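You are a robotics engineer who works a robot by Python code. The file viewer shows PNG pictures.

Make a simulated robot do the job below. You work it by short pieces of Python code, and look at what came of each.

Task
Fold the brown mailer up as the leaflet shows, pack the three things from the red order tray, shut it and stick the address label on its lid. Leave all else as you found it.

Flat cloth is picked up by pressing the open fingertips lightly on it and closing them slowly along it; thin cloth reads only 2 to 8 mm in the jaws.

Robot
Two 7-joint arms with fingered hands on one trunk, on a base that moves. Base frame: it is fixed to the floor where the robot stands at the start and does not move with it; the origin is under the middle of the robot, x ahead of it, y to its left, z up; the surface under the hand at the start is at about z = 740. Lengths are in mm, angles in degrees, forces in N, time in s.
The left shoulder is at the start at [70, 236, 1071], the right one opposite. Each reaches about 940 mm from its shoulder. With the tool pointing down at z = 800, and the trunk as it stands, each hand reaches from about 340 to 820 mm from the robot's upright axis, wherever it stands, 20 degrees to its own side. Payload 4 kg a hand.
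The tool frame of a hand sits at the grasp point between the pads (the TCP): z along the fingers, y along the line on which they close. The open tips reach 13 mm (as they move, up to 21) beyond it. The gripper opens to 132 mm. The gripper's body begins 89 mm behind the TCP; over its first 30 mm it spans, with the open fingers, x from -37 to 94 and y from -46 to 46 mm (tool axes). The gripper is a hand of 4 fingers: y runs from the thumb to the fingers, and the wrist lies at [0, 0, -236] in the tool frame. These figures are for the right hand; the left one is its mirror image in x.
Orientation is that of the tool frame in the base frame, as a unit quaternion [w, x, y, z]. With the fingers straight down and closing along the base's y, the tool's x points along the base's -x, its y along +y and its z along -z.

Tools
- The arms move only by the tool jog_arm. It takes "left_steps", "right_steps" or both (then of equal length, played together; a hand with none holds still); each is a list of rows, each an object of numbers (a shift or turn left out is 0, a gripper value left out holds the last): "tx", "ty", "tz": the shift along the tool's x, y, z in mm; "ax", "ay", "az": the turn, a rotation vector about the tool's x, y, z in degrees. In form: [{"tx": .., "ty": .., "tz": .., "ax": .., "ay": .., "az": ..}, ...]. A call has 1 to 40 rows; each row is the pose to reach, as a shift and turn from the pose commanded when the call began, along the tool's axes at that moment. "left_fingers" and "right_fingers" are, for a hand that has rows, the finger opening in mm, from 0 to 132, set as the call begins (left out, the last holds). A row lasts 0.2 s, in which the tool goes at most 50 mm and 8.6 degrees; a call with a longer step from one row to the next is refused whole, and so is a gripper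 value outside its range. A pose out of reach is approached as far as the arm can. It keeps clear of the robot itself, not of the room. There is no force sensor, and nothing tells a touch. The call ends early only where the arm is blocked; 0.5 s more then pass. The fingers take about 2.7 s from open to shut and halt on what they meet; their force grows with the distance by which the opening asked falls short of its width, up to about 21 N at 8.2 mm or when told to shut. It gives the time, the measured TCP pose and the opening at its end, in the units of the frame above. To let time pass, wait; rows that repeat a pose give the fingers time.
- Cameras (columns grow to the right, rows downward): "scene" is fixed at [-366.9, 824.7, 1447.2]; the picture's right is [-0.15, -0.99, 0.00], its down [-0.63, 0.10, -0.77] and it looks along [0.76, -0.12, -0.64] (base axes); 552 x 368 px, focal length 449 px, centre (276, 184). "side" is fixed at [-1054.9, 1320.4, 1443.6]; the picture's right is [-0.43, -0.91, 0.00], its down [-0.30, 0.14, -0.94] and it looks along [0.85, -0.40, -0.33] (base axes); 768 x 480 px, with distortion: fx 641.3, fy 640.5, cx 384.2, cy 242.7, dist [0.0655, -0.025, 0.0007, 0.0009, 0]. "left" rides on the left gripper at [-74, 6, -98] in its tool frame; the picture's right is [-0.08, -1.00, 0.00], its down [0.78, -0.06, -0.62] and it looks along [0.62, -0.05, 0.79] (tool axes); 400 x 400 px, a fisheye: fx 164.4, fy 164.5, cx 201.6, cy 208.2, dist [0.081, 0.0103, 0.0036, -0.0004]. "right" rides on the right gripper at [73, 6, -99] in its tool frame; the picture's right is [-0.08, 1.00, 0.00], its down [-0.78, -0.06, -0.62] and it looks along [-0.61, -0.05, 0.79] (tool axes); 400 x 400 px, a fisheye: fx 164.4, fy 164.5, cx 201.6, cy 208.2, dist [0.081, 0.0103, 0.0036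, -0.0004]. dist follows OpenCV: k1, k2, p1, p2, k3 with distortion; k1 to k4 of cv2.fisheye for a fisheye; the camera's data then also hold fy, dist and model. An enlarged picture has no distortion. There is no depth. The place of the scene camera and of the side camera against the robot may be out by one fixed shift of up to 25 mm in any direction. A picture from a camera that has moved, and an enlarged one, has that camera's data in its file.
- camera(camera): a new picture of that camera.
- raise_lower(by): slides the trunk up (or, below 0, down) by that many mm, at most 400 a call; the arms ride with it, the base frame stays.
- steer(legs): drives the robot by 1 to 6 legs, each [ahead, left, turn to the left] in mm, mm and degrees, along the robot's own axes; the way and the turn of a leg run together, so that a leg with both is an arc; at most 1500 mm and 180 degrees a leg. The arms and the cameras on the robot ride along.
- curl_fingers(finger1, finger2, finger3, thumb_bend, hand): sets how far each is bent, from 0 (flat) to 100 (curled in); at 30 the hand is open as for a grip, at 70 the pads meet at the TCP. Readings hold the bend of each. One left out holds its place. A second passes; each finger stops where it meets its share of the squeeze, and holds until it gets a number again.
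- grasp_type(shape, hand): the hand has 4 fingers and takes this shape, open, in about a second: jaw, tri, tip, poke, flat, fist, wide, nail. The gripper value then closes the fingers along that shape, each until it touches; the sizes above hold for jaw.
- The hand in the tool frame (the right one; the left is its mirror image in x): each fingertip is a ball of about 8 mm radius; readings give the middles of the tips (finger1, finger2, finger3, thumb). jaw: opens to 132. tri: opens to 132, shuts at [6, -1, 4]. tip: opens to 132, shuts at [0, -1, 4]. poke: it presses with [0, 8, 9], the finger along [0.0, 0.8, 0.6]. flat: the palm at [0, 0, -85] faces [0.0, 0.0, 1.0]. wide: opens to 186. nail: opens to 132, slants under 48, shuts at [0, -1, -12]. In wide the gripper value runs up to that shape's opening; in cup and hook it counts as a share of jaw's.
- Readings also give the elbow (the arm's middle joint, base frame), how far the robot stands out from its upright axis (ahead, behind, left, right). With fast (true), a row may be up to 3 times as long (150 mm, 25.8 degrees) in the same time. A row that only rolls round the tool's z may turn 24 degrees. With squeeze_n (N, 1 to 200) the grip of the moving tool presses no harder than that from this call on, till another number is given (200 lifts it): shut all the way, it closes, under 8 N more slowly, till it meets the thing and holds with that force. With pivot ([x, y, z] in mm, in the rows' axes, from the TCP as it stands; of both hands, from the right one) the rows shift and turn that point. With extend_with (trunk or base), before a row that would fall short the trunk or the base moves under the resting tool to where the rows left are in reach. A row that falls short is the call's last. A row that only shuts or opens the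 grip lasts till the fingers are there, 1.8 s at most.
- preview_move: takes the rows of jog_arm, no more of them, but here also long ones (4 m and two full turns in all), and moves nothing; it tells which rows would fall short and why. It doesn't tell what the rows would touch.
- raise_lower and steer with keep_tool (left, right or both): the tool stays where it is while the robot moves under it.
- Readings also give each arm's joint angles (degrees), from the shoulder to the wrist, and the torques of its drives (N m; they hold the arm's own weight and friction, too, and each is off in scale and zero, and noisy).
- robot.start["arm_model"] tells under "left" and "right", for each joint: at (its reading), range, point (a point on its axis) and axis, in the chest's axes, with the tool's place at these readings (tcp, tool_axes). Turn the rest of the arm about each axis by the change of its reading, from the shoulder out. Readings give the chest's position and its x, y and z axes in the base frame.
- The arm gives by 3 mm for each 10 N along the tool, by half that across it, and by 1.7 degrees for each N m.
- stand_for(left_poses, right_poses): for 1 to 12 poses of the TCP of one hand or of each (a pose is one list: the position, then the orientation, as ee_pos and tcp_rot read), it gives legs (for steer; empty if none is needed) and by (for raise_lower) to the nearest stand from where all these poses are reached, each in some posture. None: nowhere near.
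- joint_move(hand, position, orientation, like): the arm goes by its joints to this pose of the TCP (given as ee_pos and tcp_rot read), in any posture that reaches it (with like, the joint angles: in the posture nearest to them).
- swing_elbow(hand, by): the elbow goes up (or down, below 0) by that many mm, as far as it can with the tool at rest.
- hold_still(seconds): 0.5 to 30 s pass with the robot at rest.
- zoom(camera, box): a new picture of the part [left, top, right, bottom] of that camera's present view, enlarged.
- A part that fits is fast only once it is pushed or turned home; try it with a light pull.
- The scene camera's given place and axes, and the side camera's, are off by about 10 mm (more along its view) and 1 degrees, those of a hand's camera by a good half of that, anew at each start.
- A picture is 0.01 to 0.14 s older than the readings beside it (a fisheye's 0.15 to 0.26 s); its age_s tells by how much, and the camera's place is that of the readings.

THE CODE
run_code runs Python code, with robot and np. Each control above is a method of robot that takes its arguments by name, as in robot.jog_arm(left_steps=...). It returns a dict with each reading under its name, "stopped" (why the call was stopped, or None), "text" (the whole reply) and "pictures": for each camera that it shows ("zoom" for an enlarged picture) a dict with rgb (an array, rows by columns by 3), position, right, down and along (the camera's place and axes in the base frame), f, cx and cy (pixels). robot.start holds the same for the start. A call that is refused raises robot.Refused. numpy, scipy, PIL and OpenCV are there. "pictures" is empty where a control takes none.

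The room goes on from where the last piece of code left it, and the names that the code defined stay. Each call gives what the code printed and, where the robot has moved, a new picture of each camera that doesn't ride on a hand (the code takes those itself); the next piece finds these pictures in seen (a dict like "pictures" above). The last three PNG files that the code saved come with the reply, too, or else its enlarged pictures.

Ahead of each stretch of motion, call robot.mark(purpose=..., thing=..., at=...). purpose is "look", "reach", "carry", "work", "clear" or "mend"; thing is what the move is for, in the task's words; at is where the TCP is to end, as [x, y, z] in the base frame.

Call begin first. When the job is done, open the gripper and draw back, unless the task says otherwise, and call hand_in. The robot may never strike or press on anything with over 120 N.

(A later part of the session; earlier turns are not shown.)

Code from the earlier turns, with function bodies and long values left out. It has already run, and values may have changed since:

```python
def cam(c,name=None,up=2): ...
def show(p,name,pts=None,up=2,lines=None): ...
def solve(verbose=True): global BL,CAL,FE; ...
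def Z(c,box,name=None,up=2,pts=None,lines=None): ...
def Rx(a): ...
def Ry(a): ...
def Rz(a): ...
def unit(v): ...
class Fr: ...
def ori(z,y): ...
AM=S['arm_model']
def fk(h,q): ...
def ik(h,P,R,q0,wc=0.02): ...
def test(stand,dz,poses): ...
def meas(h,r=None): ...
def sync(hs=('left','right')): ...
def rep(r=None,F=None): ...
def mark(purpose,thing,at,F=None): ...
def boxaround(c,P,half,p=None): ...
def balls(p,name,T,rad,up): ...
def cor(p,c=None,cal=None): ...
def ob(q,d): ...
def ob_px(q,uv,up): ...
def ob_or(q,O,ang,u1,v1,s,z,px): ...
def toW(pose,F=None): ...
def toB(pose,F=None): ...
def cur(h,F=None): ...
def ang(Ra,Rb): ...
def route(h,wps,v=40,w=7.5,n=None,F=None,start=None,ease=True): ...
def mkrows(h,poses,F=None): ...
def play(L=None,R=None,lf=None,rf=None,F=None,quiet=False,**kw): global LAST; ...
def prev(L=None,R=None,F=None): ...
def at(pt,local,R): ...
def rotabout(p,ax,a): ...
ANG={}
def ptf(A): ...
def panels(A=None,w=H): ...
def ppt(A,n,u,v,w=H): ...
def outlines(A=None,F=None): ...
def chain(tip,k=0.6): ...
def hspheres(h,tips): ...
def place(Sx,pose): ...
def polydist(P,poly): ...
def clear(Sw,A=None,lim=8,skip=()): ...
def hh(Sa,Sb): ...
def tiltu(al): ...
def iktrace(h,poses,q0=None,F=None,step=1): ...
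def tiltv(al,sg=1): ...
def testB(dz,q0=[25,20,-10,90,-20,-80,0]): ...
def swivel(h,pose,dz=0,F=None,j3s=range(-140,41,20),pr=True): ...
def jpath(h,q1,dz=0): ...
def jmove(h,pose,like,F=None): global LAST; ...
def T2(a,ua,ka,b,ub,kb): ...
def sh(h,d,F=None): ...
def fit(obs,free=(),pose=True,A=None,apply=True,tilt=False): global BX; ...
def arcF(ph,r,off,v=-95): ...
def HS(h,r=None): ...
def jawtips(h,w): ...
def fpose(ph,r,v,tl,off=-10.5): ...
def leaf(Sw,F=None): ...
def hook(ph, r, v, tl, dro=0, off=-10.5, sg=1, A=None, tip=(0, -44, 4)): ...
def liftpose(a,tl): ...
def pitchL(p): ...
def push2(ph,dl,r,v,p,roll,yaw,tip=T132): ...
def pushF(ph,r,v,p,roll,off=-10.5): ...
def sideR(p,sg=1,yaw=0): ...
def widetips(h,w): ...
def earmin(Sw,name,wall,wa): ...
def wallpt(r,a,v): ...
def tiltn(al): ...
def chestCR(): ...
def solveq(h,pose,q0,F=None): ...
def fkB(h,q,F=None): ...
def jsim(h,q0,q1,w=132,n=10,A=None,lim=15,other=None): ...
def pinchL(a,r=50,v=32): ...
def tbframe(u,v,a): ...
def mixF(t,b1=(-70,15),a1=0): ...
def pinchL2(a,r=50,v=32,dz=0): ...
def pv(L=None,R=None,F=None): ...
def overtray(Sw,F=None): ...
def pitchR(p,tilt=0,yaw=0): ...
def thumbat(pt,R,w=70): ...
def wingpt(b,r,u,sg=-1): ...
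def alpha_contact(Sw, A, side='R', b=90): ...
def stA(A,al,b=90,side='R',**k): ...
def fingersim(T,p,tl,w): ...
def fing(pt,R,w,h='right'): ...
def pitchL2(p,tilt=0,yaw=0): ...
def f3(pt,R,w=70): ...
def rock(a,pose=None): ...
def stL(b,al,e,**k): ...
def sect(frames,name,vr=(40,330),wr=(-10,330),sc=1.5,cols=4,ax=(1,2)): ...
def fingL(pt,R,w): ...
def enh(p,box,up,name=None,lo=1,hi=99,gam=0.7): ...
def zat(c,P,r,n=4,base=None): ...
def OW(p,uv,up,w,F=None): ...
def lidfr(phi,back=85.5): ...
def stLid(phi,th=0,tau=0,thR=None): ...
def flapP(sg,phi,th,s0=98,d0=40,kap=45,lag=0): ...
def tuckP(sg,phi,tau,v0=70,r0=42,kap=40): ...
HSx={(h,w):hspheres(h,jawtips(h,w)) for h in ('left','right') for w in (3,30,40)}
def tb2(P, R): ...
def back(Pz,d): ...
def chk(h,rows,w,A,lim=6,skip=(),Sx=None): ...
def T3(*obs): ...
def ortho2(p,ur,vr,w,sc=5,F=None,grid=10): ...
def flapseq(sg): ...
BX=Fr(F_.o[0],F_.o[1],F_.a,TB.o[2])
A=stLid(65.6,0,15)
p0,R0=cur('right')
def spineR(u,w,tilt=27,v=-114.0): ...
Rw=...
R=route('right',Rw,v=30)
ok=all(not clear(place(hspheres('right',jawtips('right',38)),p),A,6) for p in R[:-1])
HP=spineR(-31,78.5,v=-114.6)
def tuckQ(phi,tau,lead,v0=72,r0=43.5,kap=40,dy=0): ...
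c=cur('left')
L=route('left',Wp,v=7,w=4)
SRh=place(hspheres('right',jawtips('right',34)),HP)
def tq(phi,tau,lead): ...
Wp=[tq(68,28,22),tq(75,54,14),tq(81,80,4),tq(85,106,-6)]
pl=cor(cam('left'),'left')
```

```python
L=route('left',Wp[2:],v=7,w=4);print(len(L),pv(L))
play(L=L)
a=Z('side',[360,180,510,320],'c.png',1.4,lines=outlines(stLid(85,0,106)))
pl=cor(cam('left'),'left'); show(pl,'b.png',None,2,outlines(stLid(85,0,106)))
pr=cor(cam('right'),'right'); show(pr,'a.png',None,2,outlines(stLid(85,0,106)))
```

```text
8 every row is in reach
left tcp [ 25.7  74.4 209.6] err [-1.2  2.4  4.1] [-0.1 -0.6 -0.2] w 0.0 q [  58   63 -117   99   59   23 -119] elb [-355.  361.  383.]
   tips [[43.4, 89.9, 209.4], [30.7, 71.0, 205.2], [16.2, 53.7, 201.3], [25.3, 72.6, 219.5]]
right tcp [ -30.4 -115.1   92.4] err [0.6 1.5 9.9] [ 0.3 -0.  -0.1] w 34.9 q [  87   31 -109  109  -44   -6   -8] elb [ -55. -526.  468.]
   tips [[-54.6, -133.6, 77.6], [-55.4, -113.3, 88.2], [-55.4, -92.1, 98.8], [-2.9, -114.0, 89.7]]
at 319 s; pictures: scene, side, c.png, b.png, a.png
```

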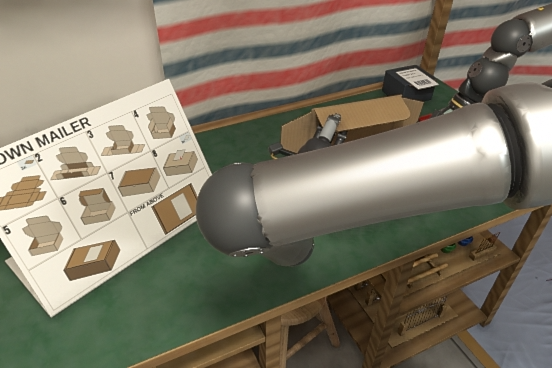

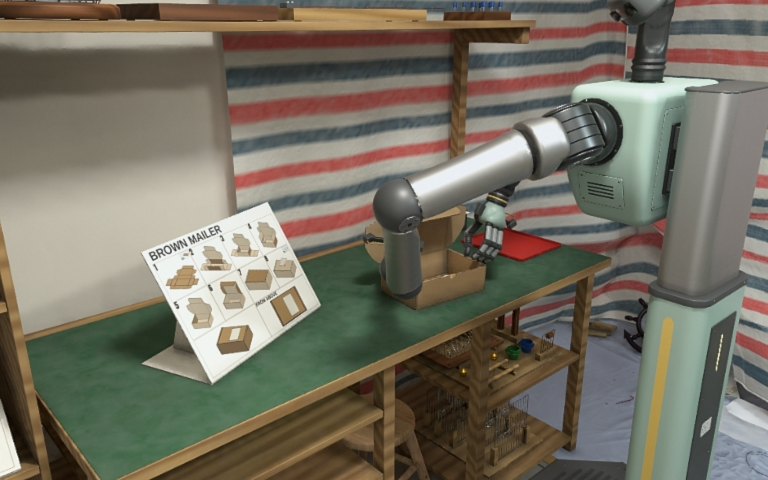

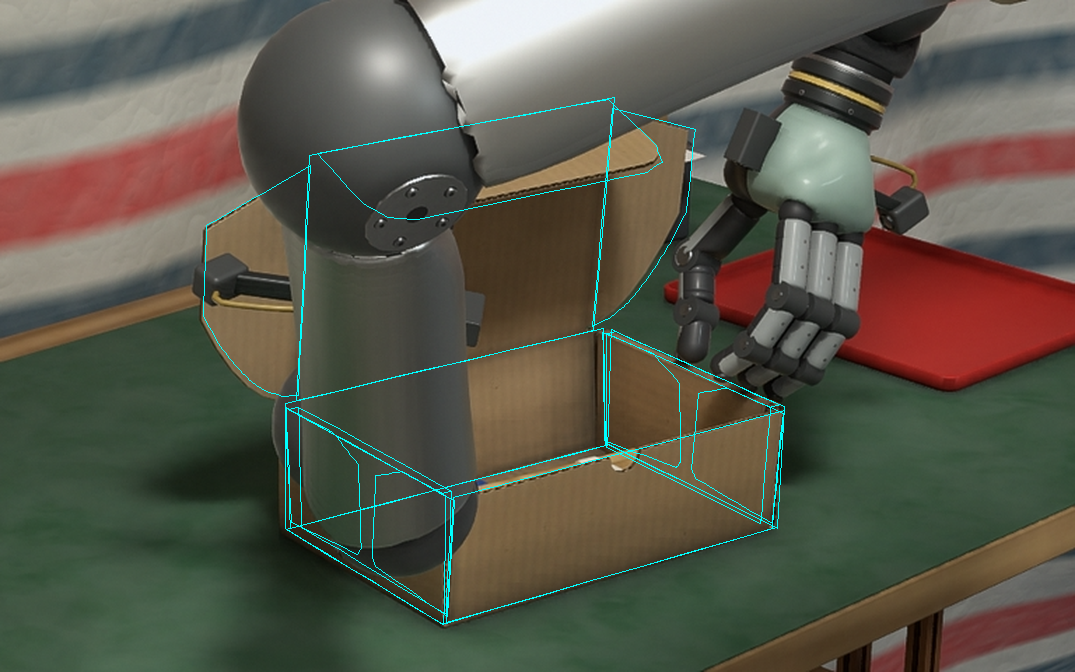

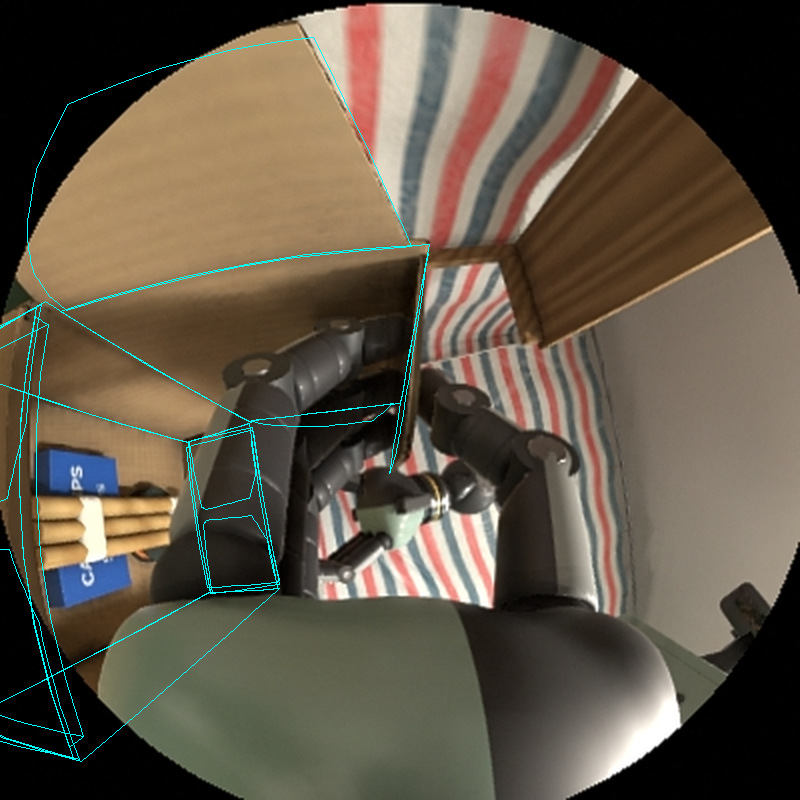

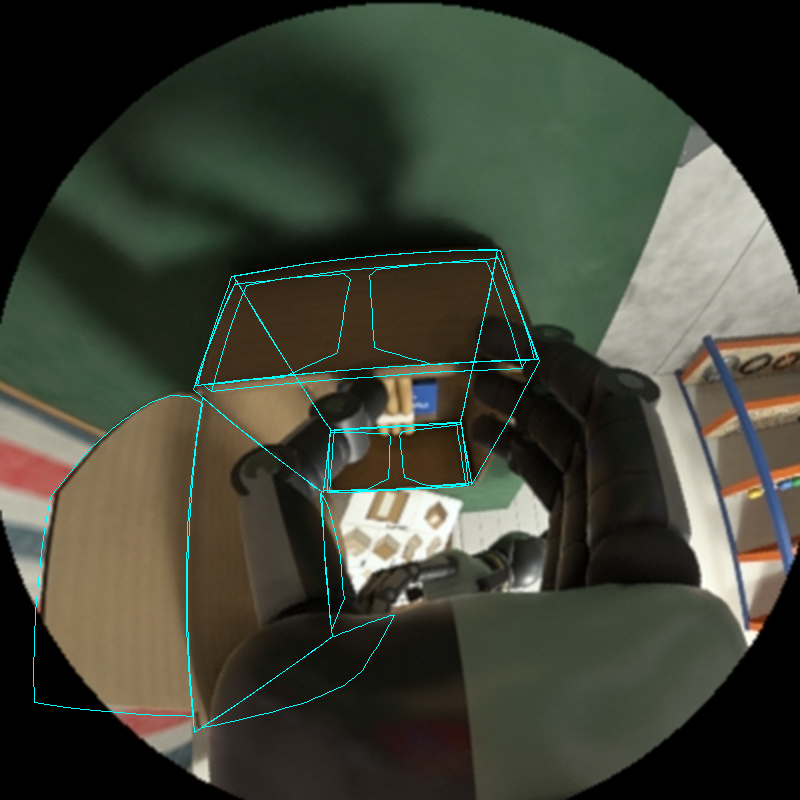

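```python
c=cur('left')
wL=back(flapP(1,80,0),62);wR=back(flapP(-1,80,0),62)
q52=tuckQ(80,54,0,r0=46)
Lw=[tuckQ(83,82,-4,r0=46),back(q52,8),back(q52,62),(np.array([22,178,252.]),tuckQ(80,26,0)[1]),wL]
L=[c]+route('left',Lw,v=30,w=7.5)
r0_=cur('right')
Rw=[(r0_[0]+(0,-3,22),r0_[1]),(np.array([-32,-165,135.]),Rx(32)@pitchR(90,0,90)),(np.array([-5,-205,190.]),Rx(40)@pitchR(92,0,90)),(np.array([35,-203,214.]),wR[1]),wR]
R=route('right',Rw,v=30);k=len(L)-len(R);R=[r0_]*k+R
print(len(L),k,pv(L,R))
chk('left',L[7:],32,stLid(80,0,52),7);chk('right',R[k+1:],34,stLid(80,0,52),7)
print(wL[0].round(0),wR[0].round(0))
```

```text
18 9 every row is in reach
[ 57. 190. 216.] [  57. -190.  216.]
at 319 s; pictures: scene, side
```

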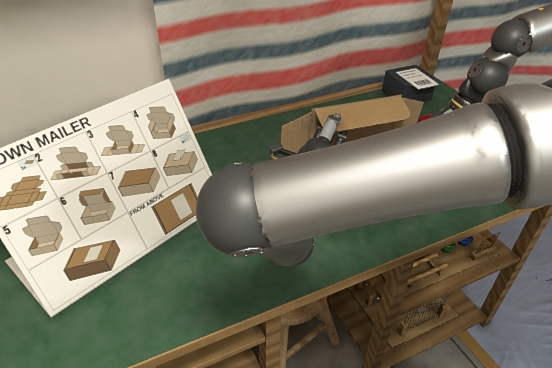

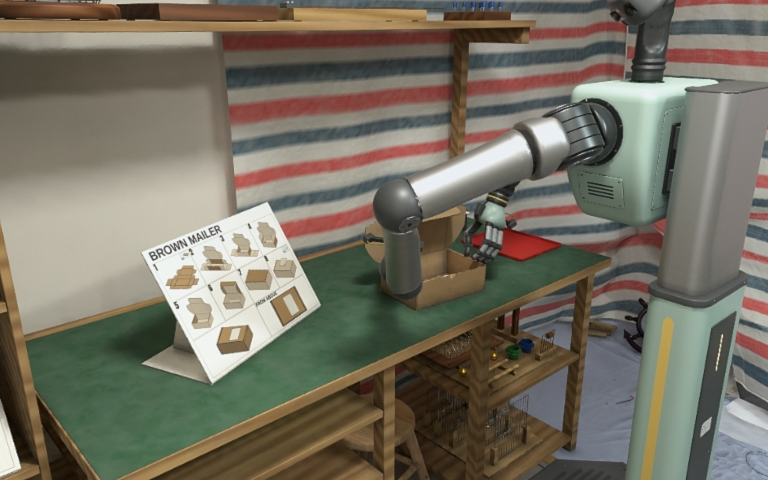

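```python
mark('reach','dust flaps of the lid',flapP(1,80,0)[0])
play(L=L,R=R,lf=32)
A=stLid(80,0,52)
a=Z('side',[350,160,520,320],'c.png',1.6)
pl=cor(cam('left'),'left'); show(pl,'b.png',None,2.5)
pr=cor(cam('right'),'right'); show(pr,'a.png',None,2.5)
```

```text
left tcp [ 57.6 189.6 214.9] err [ 0.6 -0.4 -1. ] [-0.1 -0.1  0.1] w 31.3 q [  98   56 -111   72  -57   52  -76] elb [-283.  344.  508.]
   tips [[37.4, 202.3, 190.6], [34.4, 186.6, 207.8], [32.2, 169.6, 223.1], [82.8, 186.8, 216.5]]
right tcp [  55.9 -189.7  215.1] err [-1.1  0.3 -0.8] [-0.1  0.  -0. ] w 33.7 q [  92   55 -103  114  -34    7  -25] elb [-127. -649.  494.]
   tips [[35.5, -202.9, 191.5], [31.9, -186.7, 207.3], [29.0, -169.7, 223.6], [82.5, -187.4, 217.1]]
at 325 s; pictures: scene, side, c.png, b.png, a.png
```

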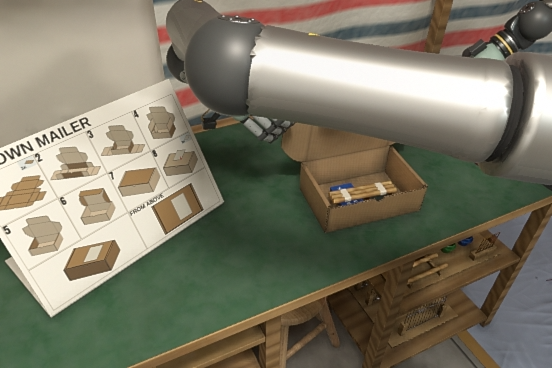

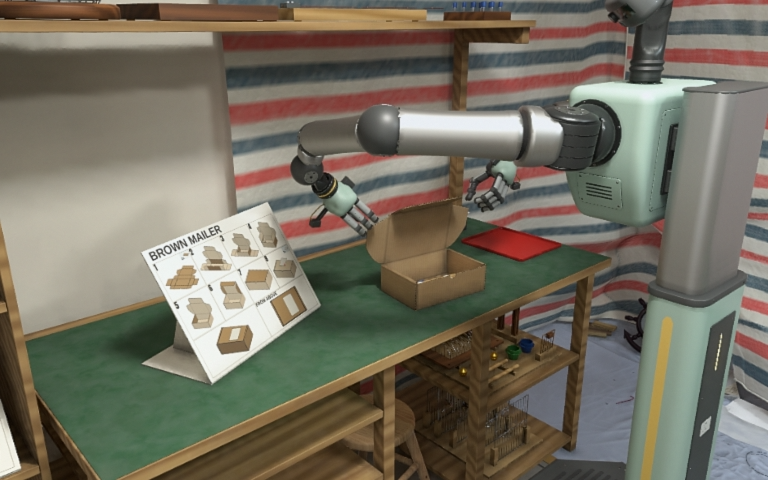

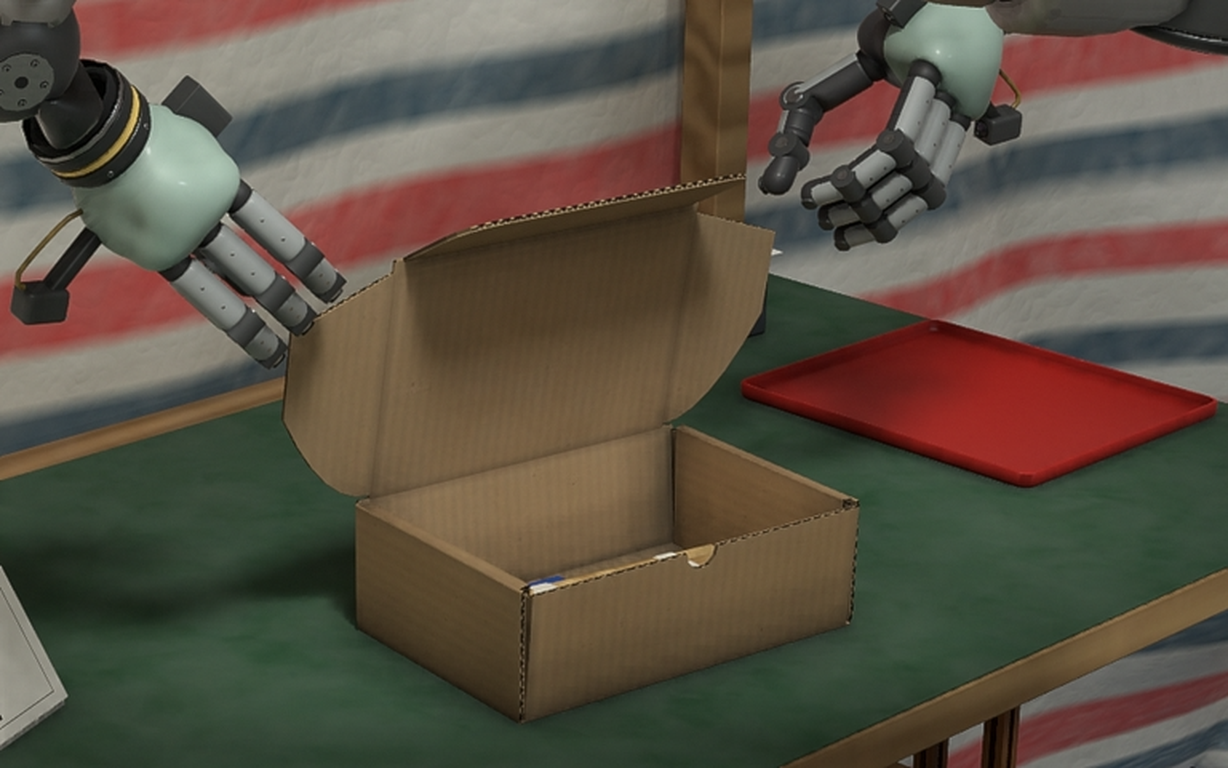

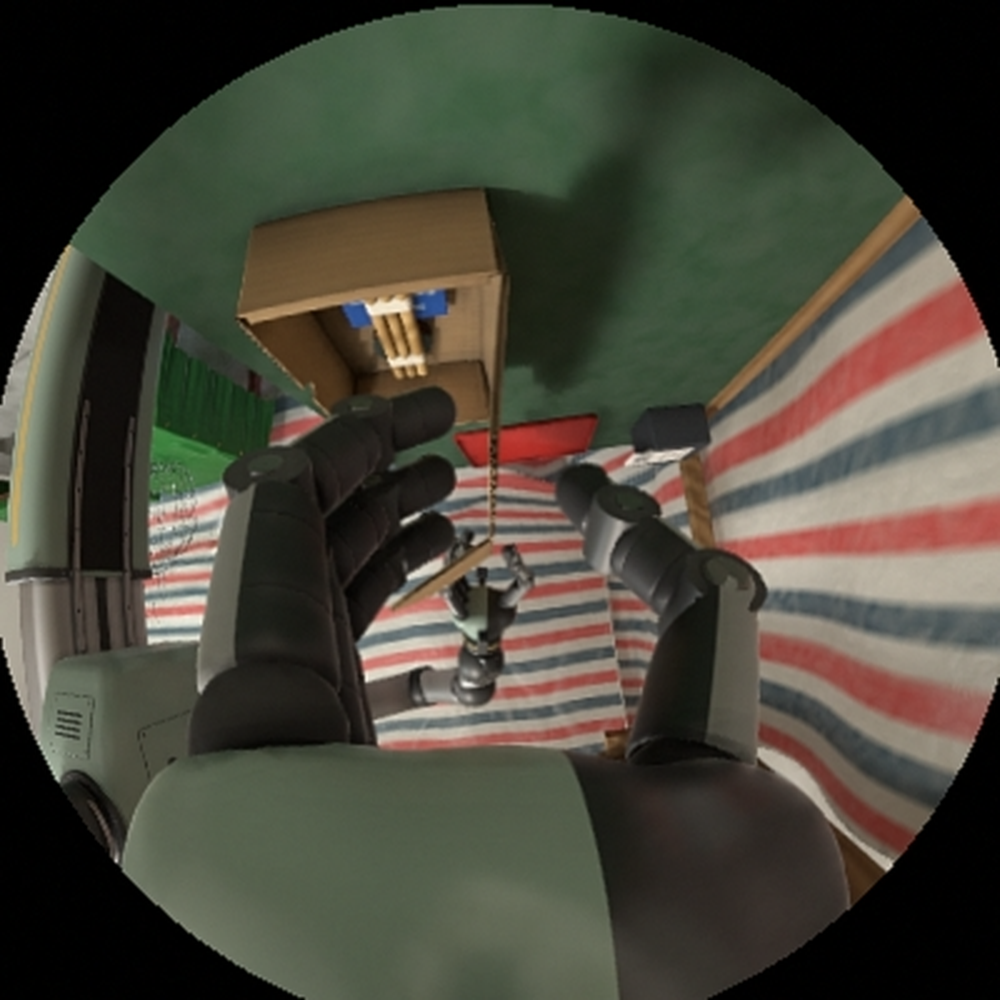

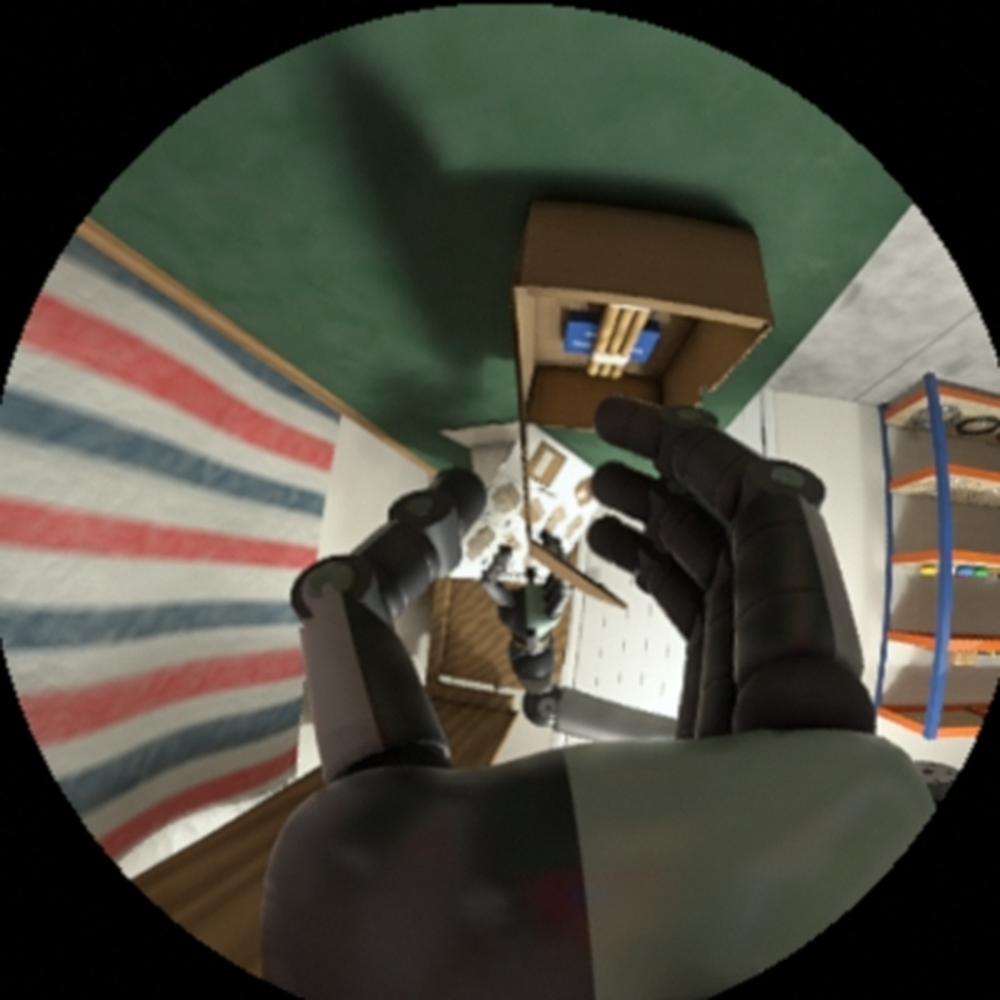

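```python
obs=[(a,(395,263),1.6,'lid',(300,107,1.5)),(a,(774,232),1.6,'dustR',(270,-172,1.5)),(a,(290,337),1.6,'dustL',(270,172,1.5)),(a,(283,418),1.6,'dustL',(217,172,1.5)),(a,(532,595),1.6,'front',(-150,114.5,1.5)),(a,(859,506),1.6,'front',(-150,-114.5,1.5)),
(a,(522,722),1.6,'base',(-77,117.8,0.5)),(a,(357,626),1.6,'base',(77,117.8,0.5)),(a,(850,622),1.6,'base',(-77,-117,0.5)),(a,(368,499),1.6,'back',(151,107,1.5)),(a,(668,425),1.6,'back',(151,-107,3)),
(pr,(533,202),2.5,'base',(77,-118,0.5)),(pr,(752,231),2.5,'base',(-77,-118,0.5)),(pr,(774,325),2.5,'front',(-150,-114.5,1.5)),(pr,(529,541),2.5,'lid',(300,-107,1.5)),(pr,(626,605),2.5,'tuck',(369,-80,1.5)),(pr,(516,287),2.5,'sideR',(77.4,-192.2,0.5)),
(pl,(485,189),2.5,'base',(77,118,0.5)),(pl,(253,229),2.5,'base',(-77,118,0.5)),(pl,(238,317),2.5,'front',(-150,114.5,1.5)),(pl,(492,541),2.5,'lid',(300,107,1.5)),(pl,(392,608),2.5,'tuck',(369,80,1.5)),(pl,(494,437),2.5,'dustL',(270,172,1.5))]
F_,a_=fit(obs,free=('front','back','lid','tuck'),A=stLid(80,0,55),apply=False)
BX=F_;ANG.update(front=a_['front'],back=a_['back']);PHI=180-a_['back']-a_['lid'];TAU=a_['tuck'];print(PHI,TAU)
def flapQ(sg,phi,th,lead,kap=45,s0=98,d0=42,dk=0):
    P_=flapP(sg,phi,th,s0,d0,kap)[0];return (P_,flapP(sg,phi,th+lead,s0,d0,kap+dk)[1])
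seq=[(PHI,0,0,0),(PHI,8,14,0),(PHI,30,20,0),(PHI,60,12,0),(PHI-1,88,2,0),(PHI-3,98,0,0),(66,98,-2,0),(56,96,-3,-3),(46,93,-3,-8)]
for sg,h in ((1,'left'),(-1,'right')):
    W=[flapQ(sg,p,t,l,dk=k) for p,t,l,k in seq]
    for (p,t,l,k),w_ in zip(seq,W):
        c=clear(place(HSx[h,3],w_),stLid(p,t,TAU),8,skip=('dustL','dustR'))
        if c: print(h,p,t,c)
    rr=route(h,W,v=20,w=7.5,ease=False);print(h,len(rr),pv(rr,None) if h=='left' else pv(None,rr))
```

```text
res [0.6 0.7 2.5 0.7 1.8 1.1 1.9 2.9 2.4 0.4 3.2 2.3 2.9 2.9 0.8 0.8 1.3 2.3 3.  3.8 0.2 2.1 2.3]
box in table frame [-19.5  54.2   0. ] -7.6  {'front': 85.4, 'back': 84.2, 'lid': 16.3, 'tuck': 54.2}
79.58876459763383 54.2331971563052
left 20 every row is in reach
right 20 right hand would fall short: row 20 (row 20: joint 6 at its end (1 is at the shoulder); short by 19.0 mm and 6.0 degrees; another posture of the arm reaches the last pose; with extend_with the robot looks for a place from which th
at 325 s; pictures: scene, side
```

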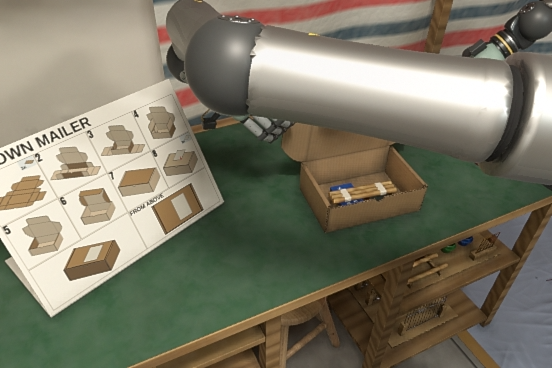

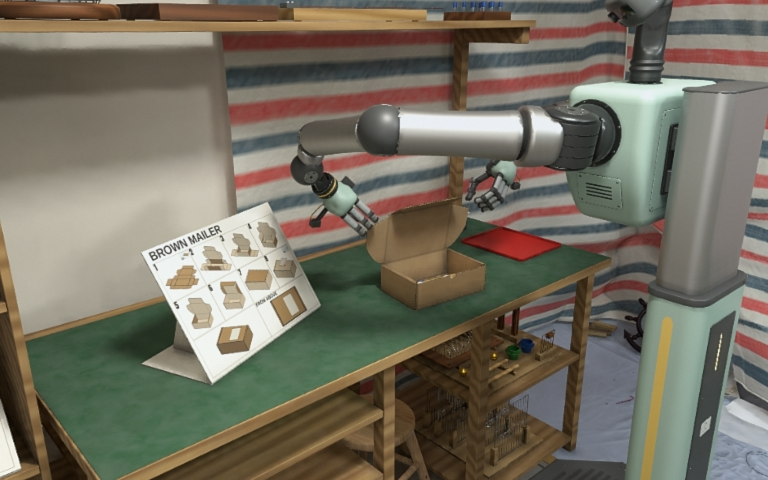

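```python
def mkseq(l1,k1,l2,k2,pe=46):
    return [(PHI,0,0,0),(PHI,8,14,0),(PHI,30,20,0),(PHI,60,12,0),(PHI-1,88,0,0),(PHI-3,98,-4,0),(66,98,-6,-1),(56,96,l1,k1),(pe,93,l2,k2)]
for par in [(-10,-3,-16,-8),(-5,-6,-5,-14),(-12,-6,-18,-14),(-10,-5,-14,-10,49)]:
    seq=mkseq(*par);RR={}
    for sg,h in ((1,'left'),(-1,'right')):
        W=[flapQ(sg,p,t,l,dk=k) for p,t,l,k in seq];RR[h]=route(h,W,v=20,w=7.5,ease=False)
    c=clear(place(HSx['right',3],W[-1]),stLid(seq[-1][0],seq[-1][1],TAU),10,skip=('dustL','dustR'))
    print(par,len(RR['left']),len(RR['right']),c,pv(RR['left'],RR['right'])[:150])
```

```text
(-10, -3, -16, -8) 20 20 {} every row is in reach
(-5, -6, -5, -14) 19 19 {'tuck': ('f3', 0.9)} every row is in reach
(-12, -6, -18, -14) 20 20 {'tuck': ('f3', 5.5)} every row is in reach
(-10, -5, -14, -10, 49) 19 20 {'tuck': ('f3', 9.6)} every row is in reach
at 325 s; pictures: scene, side
```

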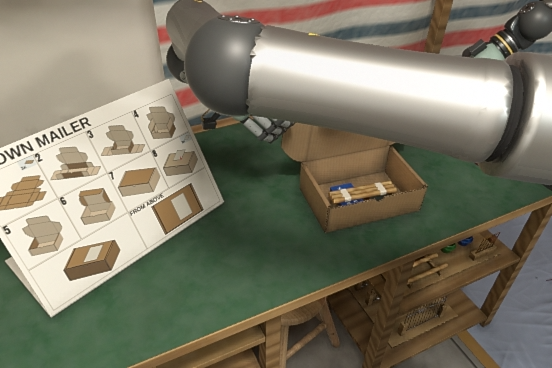

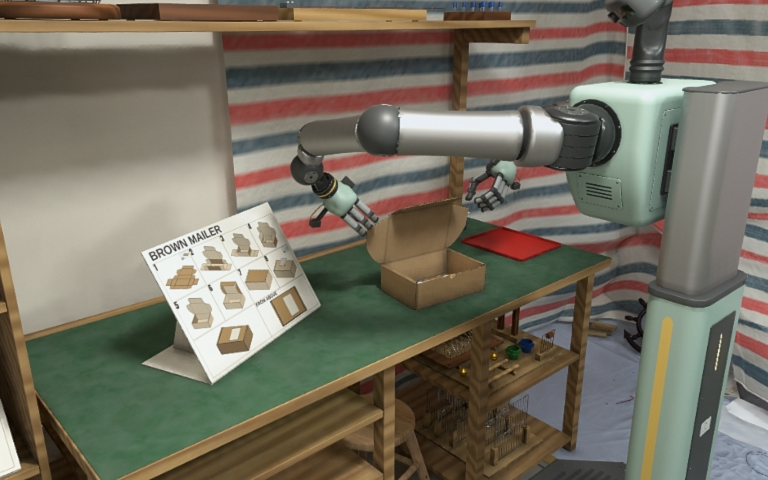

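```python
seq=mkseq(-10,-3,-16,-8)
WQ={h:[flapQ(sg,p,t,l,dk=k) for p,t,l,k in seq] for sg,h in ((1,'left'),(-1,'right'))}
L=route('left',[WQ['left'][0]],n=5);R=route('right',[WQ['right'][0]],n=5)
chk('left',L,31,stLid(PHI,0,TAU),6);chk('right',R,33,stLid(PHI,0,TAU),6)
play(L=L,R=R,lf=24,rf=24,quiet=True)
mark('work','dust flaps of the lid',WQ['left'][5][0])
play(L=[L[-1]],R=[R[-1]],lf=0,rf=0)
a=Z('side',[350,160,520,320],'c.png',1.4)
pl=cor(cam('left'),'left'); show(pl,'b.png',None,2)
pr=cor(cam('right'),'right'); show(pr,'a.png',None,2)
```

```text
left tcp [ 66.6 149.6 171.4] err [ 0.6  1.4 -1. ] [-0.3  0.1  0.1] w 0.9 q [  91   56 -107   76  -50   45  -70] elb [-271.  343.  482.]
   tips [[65.1, 162.5, 151.1], [61.6, 146.5, 166.9], [58.2, 130.3, 184.0], [76.0, 148.0, 171.5]]
right tcp [  65.8 -148.   172.8] err [-0.1  0.2  0.4] [-0.1  0.2 -0.1] w 1.1 q [  88   46 -106  108  -30    4  -27] elb [-103. -611.  473.]
   tips [[64.0, -160.4, 152.7], [61.5, -144.9, 168.2], [58.5, -128.2, 184.2], [76.0, -145.6, 172.8]]
at 328 s; pictures: scene, side, c.png, b.png, a.png
```

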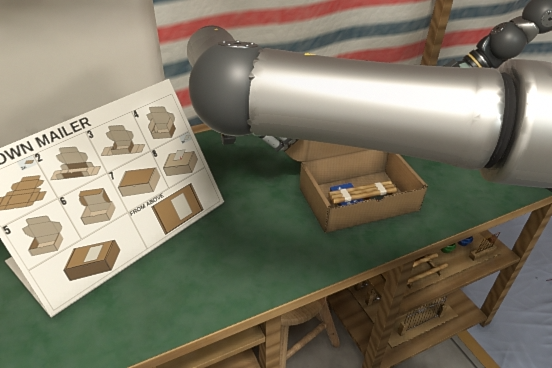

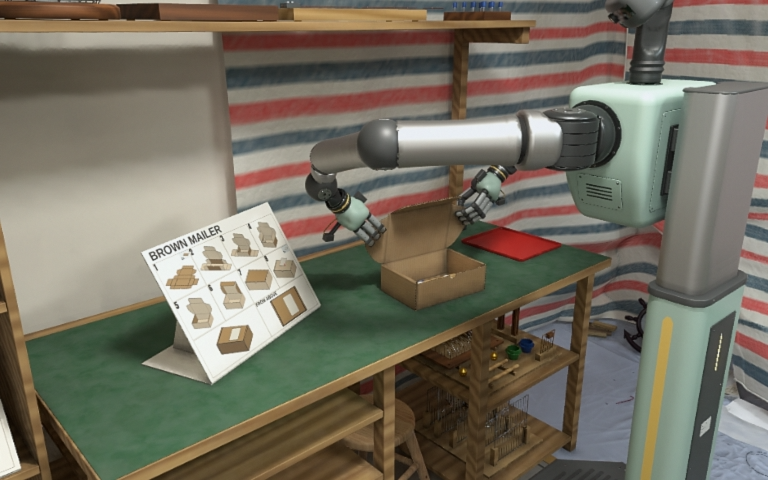

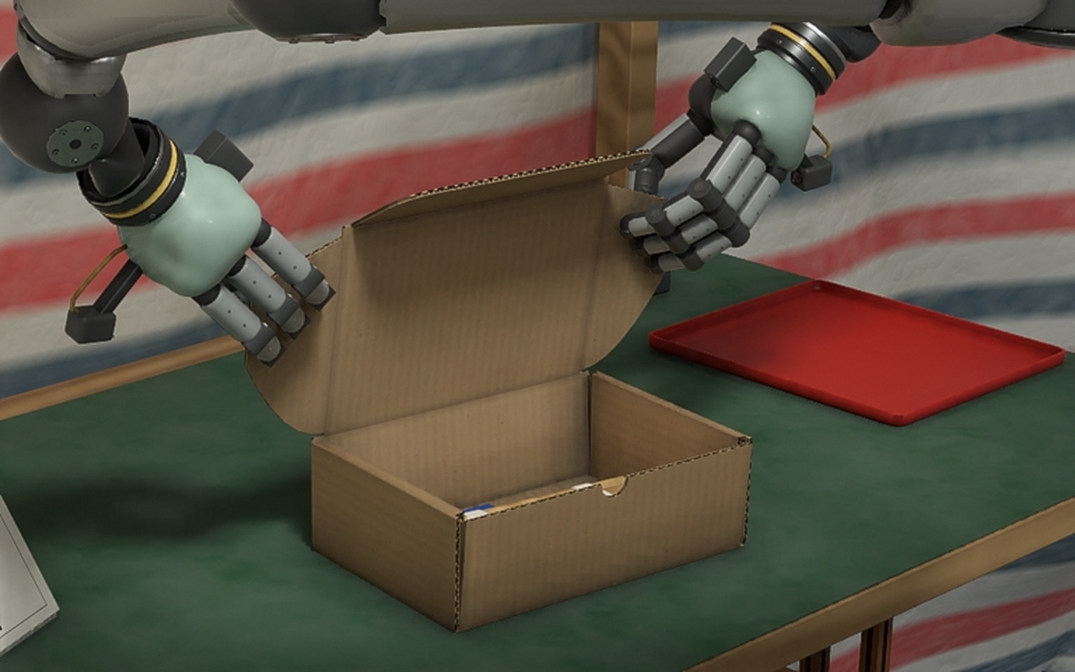

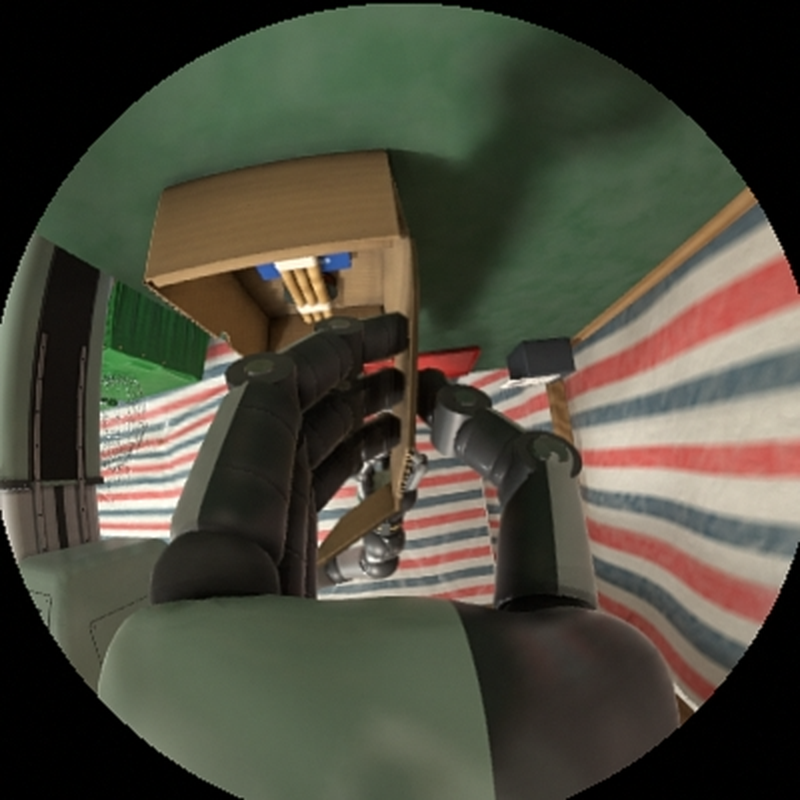

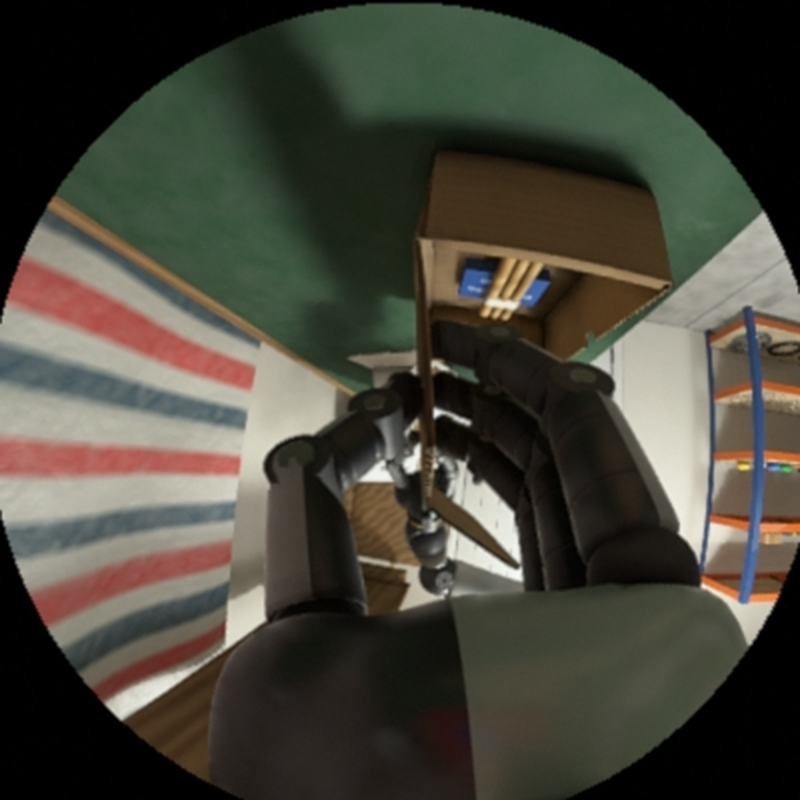

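```python
def flapC(sg,phi,th,lead,dk=0,s0=95,d0=39):
    P_=flapP(sg,phi,th,s0,d0)[0];R_=flapP(sg,phi,th+lead,s0,d0,45+dk)[1];return at(P_,(0,-2.5,4.5),R_)
print(flapC(1,81,0,0)[0].round(1),cur('left')[0].round(1))
seq=[(81,7,14,0),(81,30,21,0),(81,60,12,0),(80,88,0,0),(77,98,-4,0),(66,98,-6,-1),(56,96,-10,-3),(46,93,-16,-8)]
WQ={h:[flapC(sg,p,t,l,k) for p,t,l,k in seq] for sg,h in ((1,'left'),(-1,'right'))}
n=12;L=route('left',WQ['left'][:3],n=n);R=route('right',WQ['right'][:3],n=n);print(len(L),len(R),pv(L,R))
play(L=L,R=R)
A=stLid(81,60,TAU)
a=Z('side',[350,160,520,320],'c.png',1.4,lines=outlines(A))
pl=cor(cam('left'),'left'); show(pl,'b.png',None,2,outlines(A))
pr=cor(cam('right'),'right'); show(pr,'a.png',None,2,outlines(A))
```

```text
[ 65.8 148.4 172.7] [ 65.9 148.2 172.5]
12 12 every row is in reach
left tcp [ 30.4 124.8 167.1] err [-0.8  0.5 -0.1] [-0.1  0.1 -0.3] w 0.1 q [ 70  78 -98 127 -12 -29  -7] elb [-407.  391.  452.]
   tips [[19.7, 124.3, 146.2], [32.0, 118.4, 163.8], [45.3, 111.9, 181.6], [36.0, 134.4, 164.9]]
right tcp [  30.5 -123.7  168.6] err [-0.6  0.6  1.4] [-0.3  0.2  0.3] w 1.2 q [ 34  16 -52 120 -82 -91  37] elb [-179. -463.  218.]
   tips [[20.1, -125.1, 147.4], [32.4, -117.9, 165.1], [44.6, -110.2, 183.8], [36.2, -132.4, 167.7]]
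at 331 s; pictures: scene, side, c.png, b.png, a.png
```

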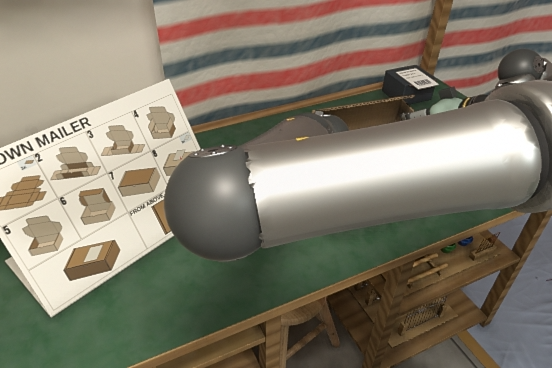

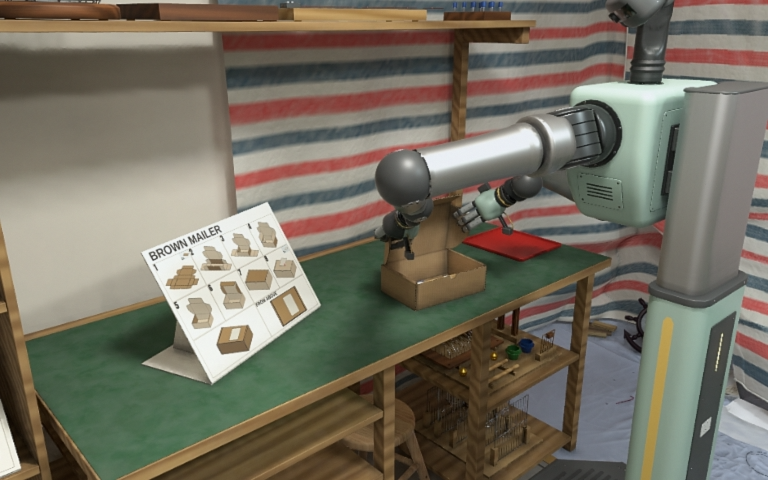

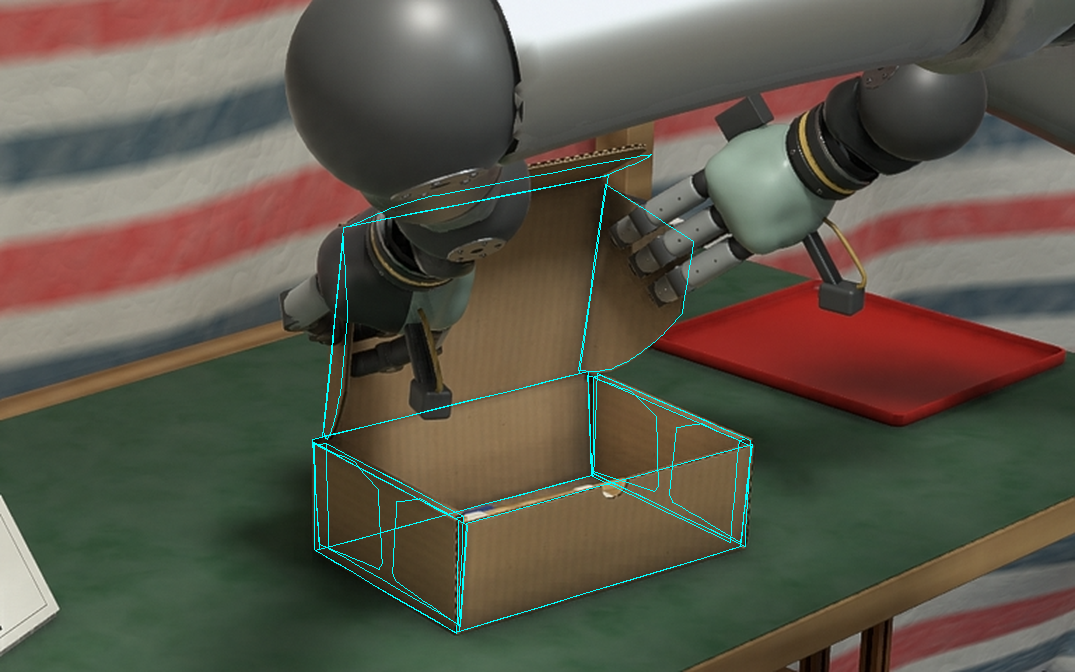

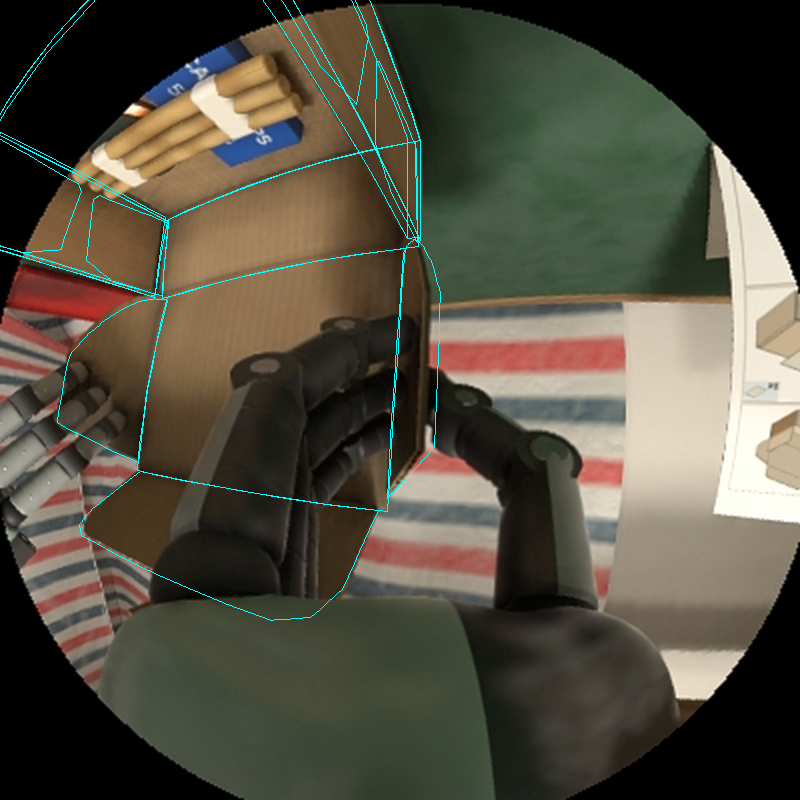

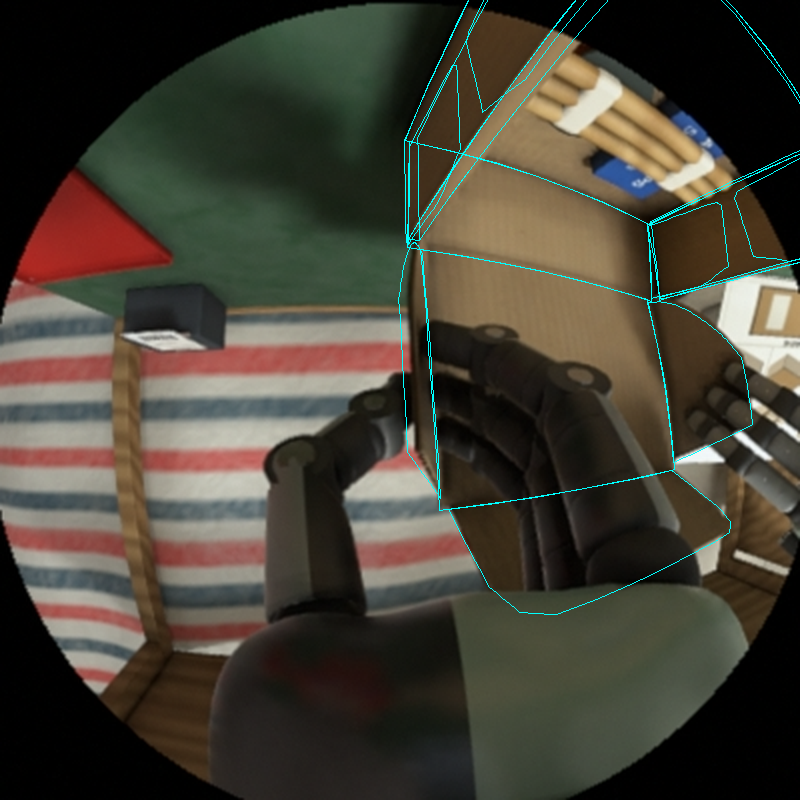

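```python
print([j['range'] for j in robot.start['arm_model']['right']['joints']] if 'joints' in robot.start['arm_model']['right'] else robot.start['arm_model']['right'].keys())
L=route('left',WQ['left'][3:],n=14);R=route('right',WQ['right'][3:],n=14);print(len(L),len(R),pv(L,R))
```

```text
dict_keys(['at', 'range', 'point', 'axis', 'slides', 'tcp', 'tool_axes'])
14 14 every row is in reach
at 331 s; pictures: scene, side
```

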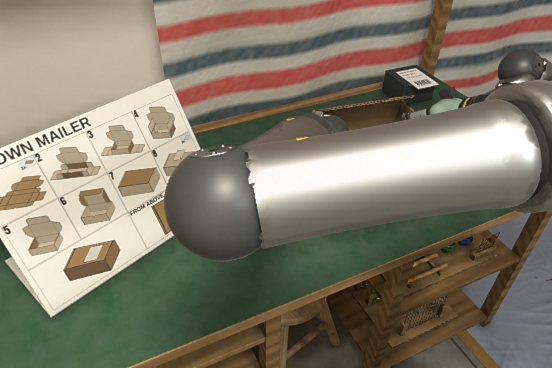

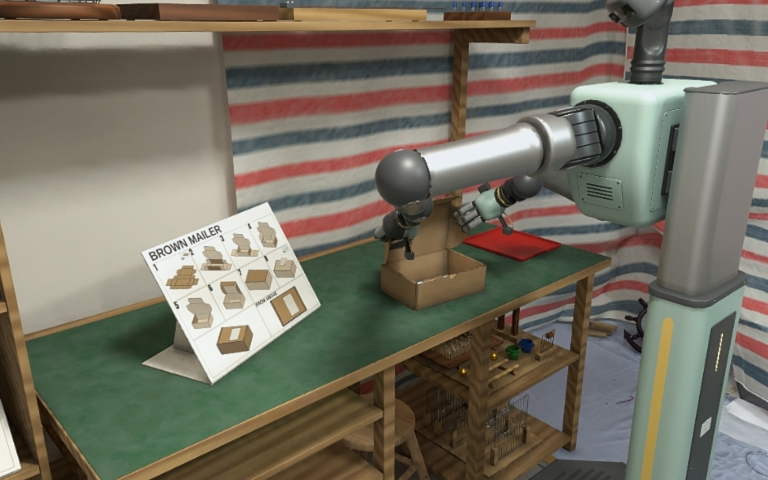

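```python
print(AM['right']['range'])
iktrace('right',R,step=2)
for i in (4,7):
    print(seq[i]);swivel('right',WQ['right'][i],j3s=range(-140,1,15))
print('now');swivel('right',cur('right'),j3s=range(-140,1,15))
iktrace('left',L,step=3)
```

```text
[[-66.0, 170.0], [-23.0, 147.0], [-147.0, 147.0], [2.0, 144.0], [-84.0, 84.0], [-115.0, 115.0], [-172.0, 172.0]]
0 e0.0 m22 [ 44  25 -73 122 -28 -91   5] [-142. -518.  253.]
2 e0.0 m17 [ 48  20 -79 118 -20 -98   8] [-128. -489.  260.]
4 e0.0 m10 [  51   15  -84  114  -15 -105   13] [-117. -456.  268.]
6 e0.0 m6 [  56   12  -93  111  -18 -109   26] [-104. -434.  285.]
8 e0.0 m3 [  60    9 -103  109  -26 -112   41] [ -93. -418.  303.]
10 e0.0 m1 [  63    7 -112  108  -33 -114   52] [ -87. -403.  315.]
12 e0.0 m0 [  65    5 -118  107  -38 -115   56] [ -84. -393.  322.]
13 e0.0 m0 [  65    5 -119  106  -39 -115   57] [ -84. -391.  324.]
(77, 98, -4, 0)
right m  1 [  78    2 -125  107   61 -114  -19] [ -60. -373.  392.]
right m  5 [  68    9 -110  110   30 -110   -4] [ -72. -417.  342.]
right m  7 [  58   12  -95  111    0 -108   11] [ -97. -437.  296.]
right m  5 [  48   11  -80  110  -30 -110   26] [-130. -433.  252.]
right m  1 [  37    6  -65  108  -59 -114   40] [-173. -406.  211.]
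(46, 93, -16, -8)
right m  3 [  79   -5 -140  108    6 -112   34] [ -67. -340.  392.]
right m  1 [  70    3 -125  107  -27 -114   51] [ -75. -381.  344.]
right m 16 [ -18   -7  -50  106   48   -2 -119] [-487. -373.  153.]
right m  2 [ -31  -21  -35  107   25    4 -130] [-552. -308.  199.]
now
right m  2 [ 121  -21 -140  121  -58  -43  129] [-126. -259.  626.]
right m  7 [ 104   -3 -125  119  -77  -53  118] [ -61. -344.  550.]
right m 18 [  64   21 -110  120   66  -91  -56] [ -85. -491.  325.]
right m 22 [ 55  27 -95 122  28 -89 -32] [-112. -526.  295.]
right m 21 [ 48  28 -80 123  -8 -88 -10] [-134. -533.  269.]
right m 23 [ 41  23 -65 121 -46 -90  14] [-154. -510.  239.]
right m  0 [ 32  13 -50 118 -84 -94  35] [-185. -455.  202.]
0 e0.0 m18 [ 26  76 -49 126 -19 -29 -11] [-431.  372.  405.]
3 e0.0 m14 [ 11  65 -34 130 -19 -47 -11] [-437.  349.  341.]
6 e0.0 m12 [ 13  64 -55 132  24 -52 -36] [-434.  342.  327.]
9 e0.0 m17 [ -1  61 -53 127  41 -30 -54] [-474.  327.  301.]
12 e0.0 m24 [ -5  62 -53 120  42 -13 -59] [-488.  328.  305.]
13 e0.0 m25 [ -5  62 -53 119  42 -11 -59] [-488.  328.  306.]
at 331 s; pictures: none, as the robot has not moved
```

```python
seq2=[(80,86,-1,0),(76,99,-8,0),(71,100,-9,-1),(56,97,-13,-3),(46,93,-18,-8)]
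WQ={h:[flapC(sg,p,t,l,k) for p,t,l,k in seq2] for sg,h in ((1,'left'),(-1,'right'))}
L=route('left',WQ['left'][:3],n=7);R=route('right',WQ['right'][:3],n=7);print(len(L),len(R),pv(L,R))
play(L=L,R=R)
A=stLid(71,100,TAU)
a=Z('side',[350,160,520,320],'c.png',1.4,lines=outlines(A))
pl=cor(cam('left'),'left'); show(pl,'b.png',None,2.5)
pr=cor(cam('right'),'right'); show(pr,'a.png',None,2.5)
```

```text
7 7 every row is in reach
left tcp [ 11.9  99.3 154.5] err [-0.5  2.4 -0.9] [-0.4  0.3  0.4] w 0.1 q [  55   67 -106  132   40  -54  -32] elb [-370.  370.  388.]
   tips [[6.6, 91.6, 130.9], [16.3, 94.7, 152.0], [25.6, 96.6, 173.5], [14.4, 110.1, 152.1]]
right tcp [ 13.4 -97.1 155.3] err [ 1.  -0.3 -0.1] [ 0.1  0.4 -0.4] w 1.0 q [  39    9  -71  110  -65 -114   50] elb [-166. -412.  226.]
   tips [[7.7, -90.6, 132.8], [17.6, -92.1, 152.7], [27.6, -94.6, 174.4], [15.3, -107.3, 154.6]]
at 333 s; pictures: scene, side, c.png, b.png, a.png
```

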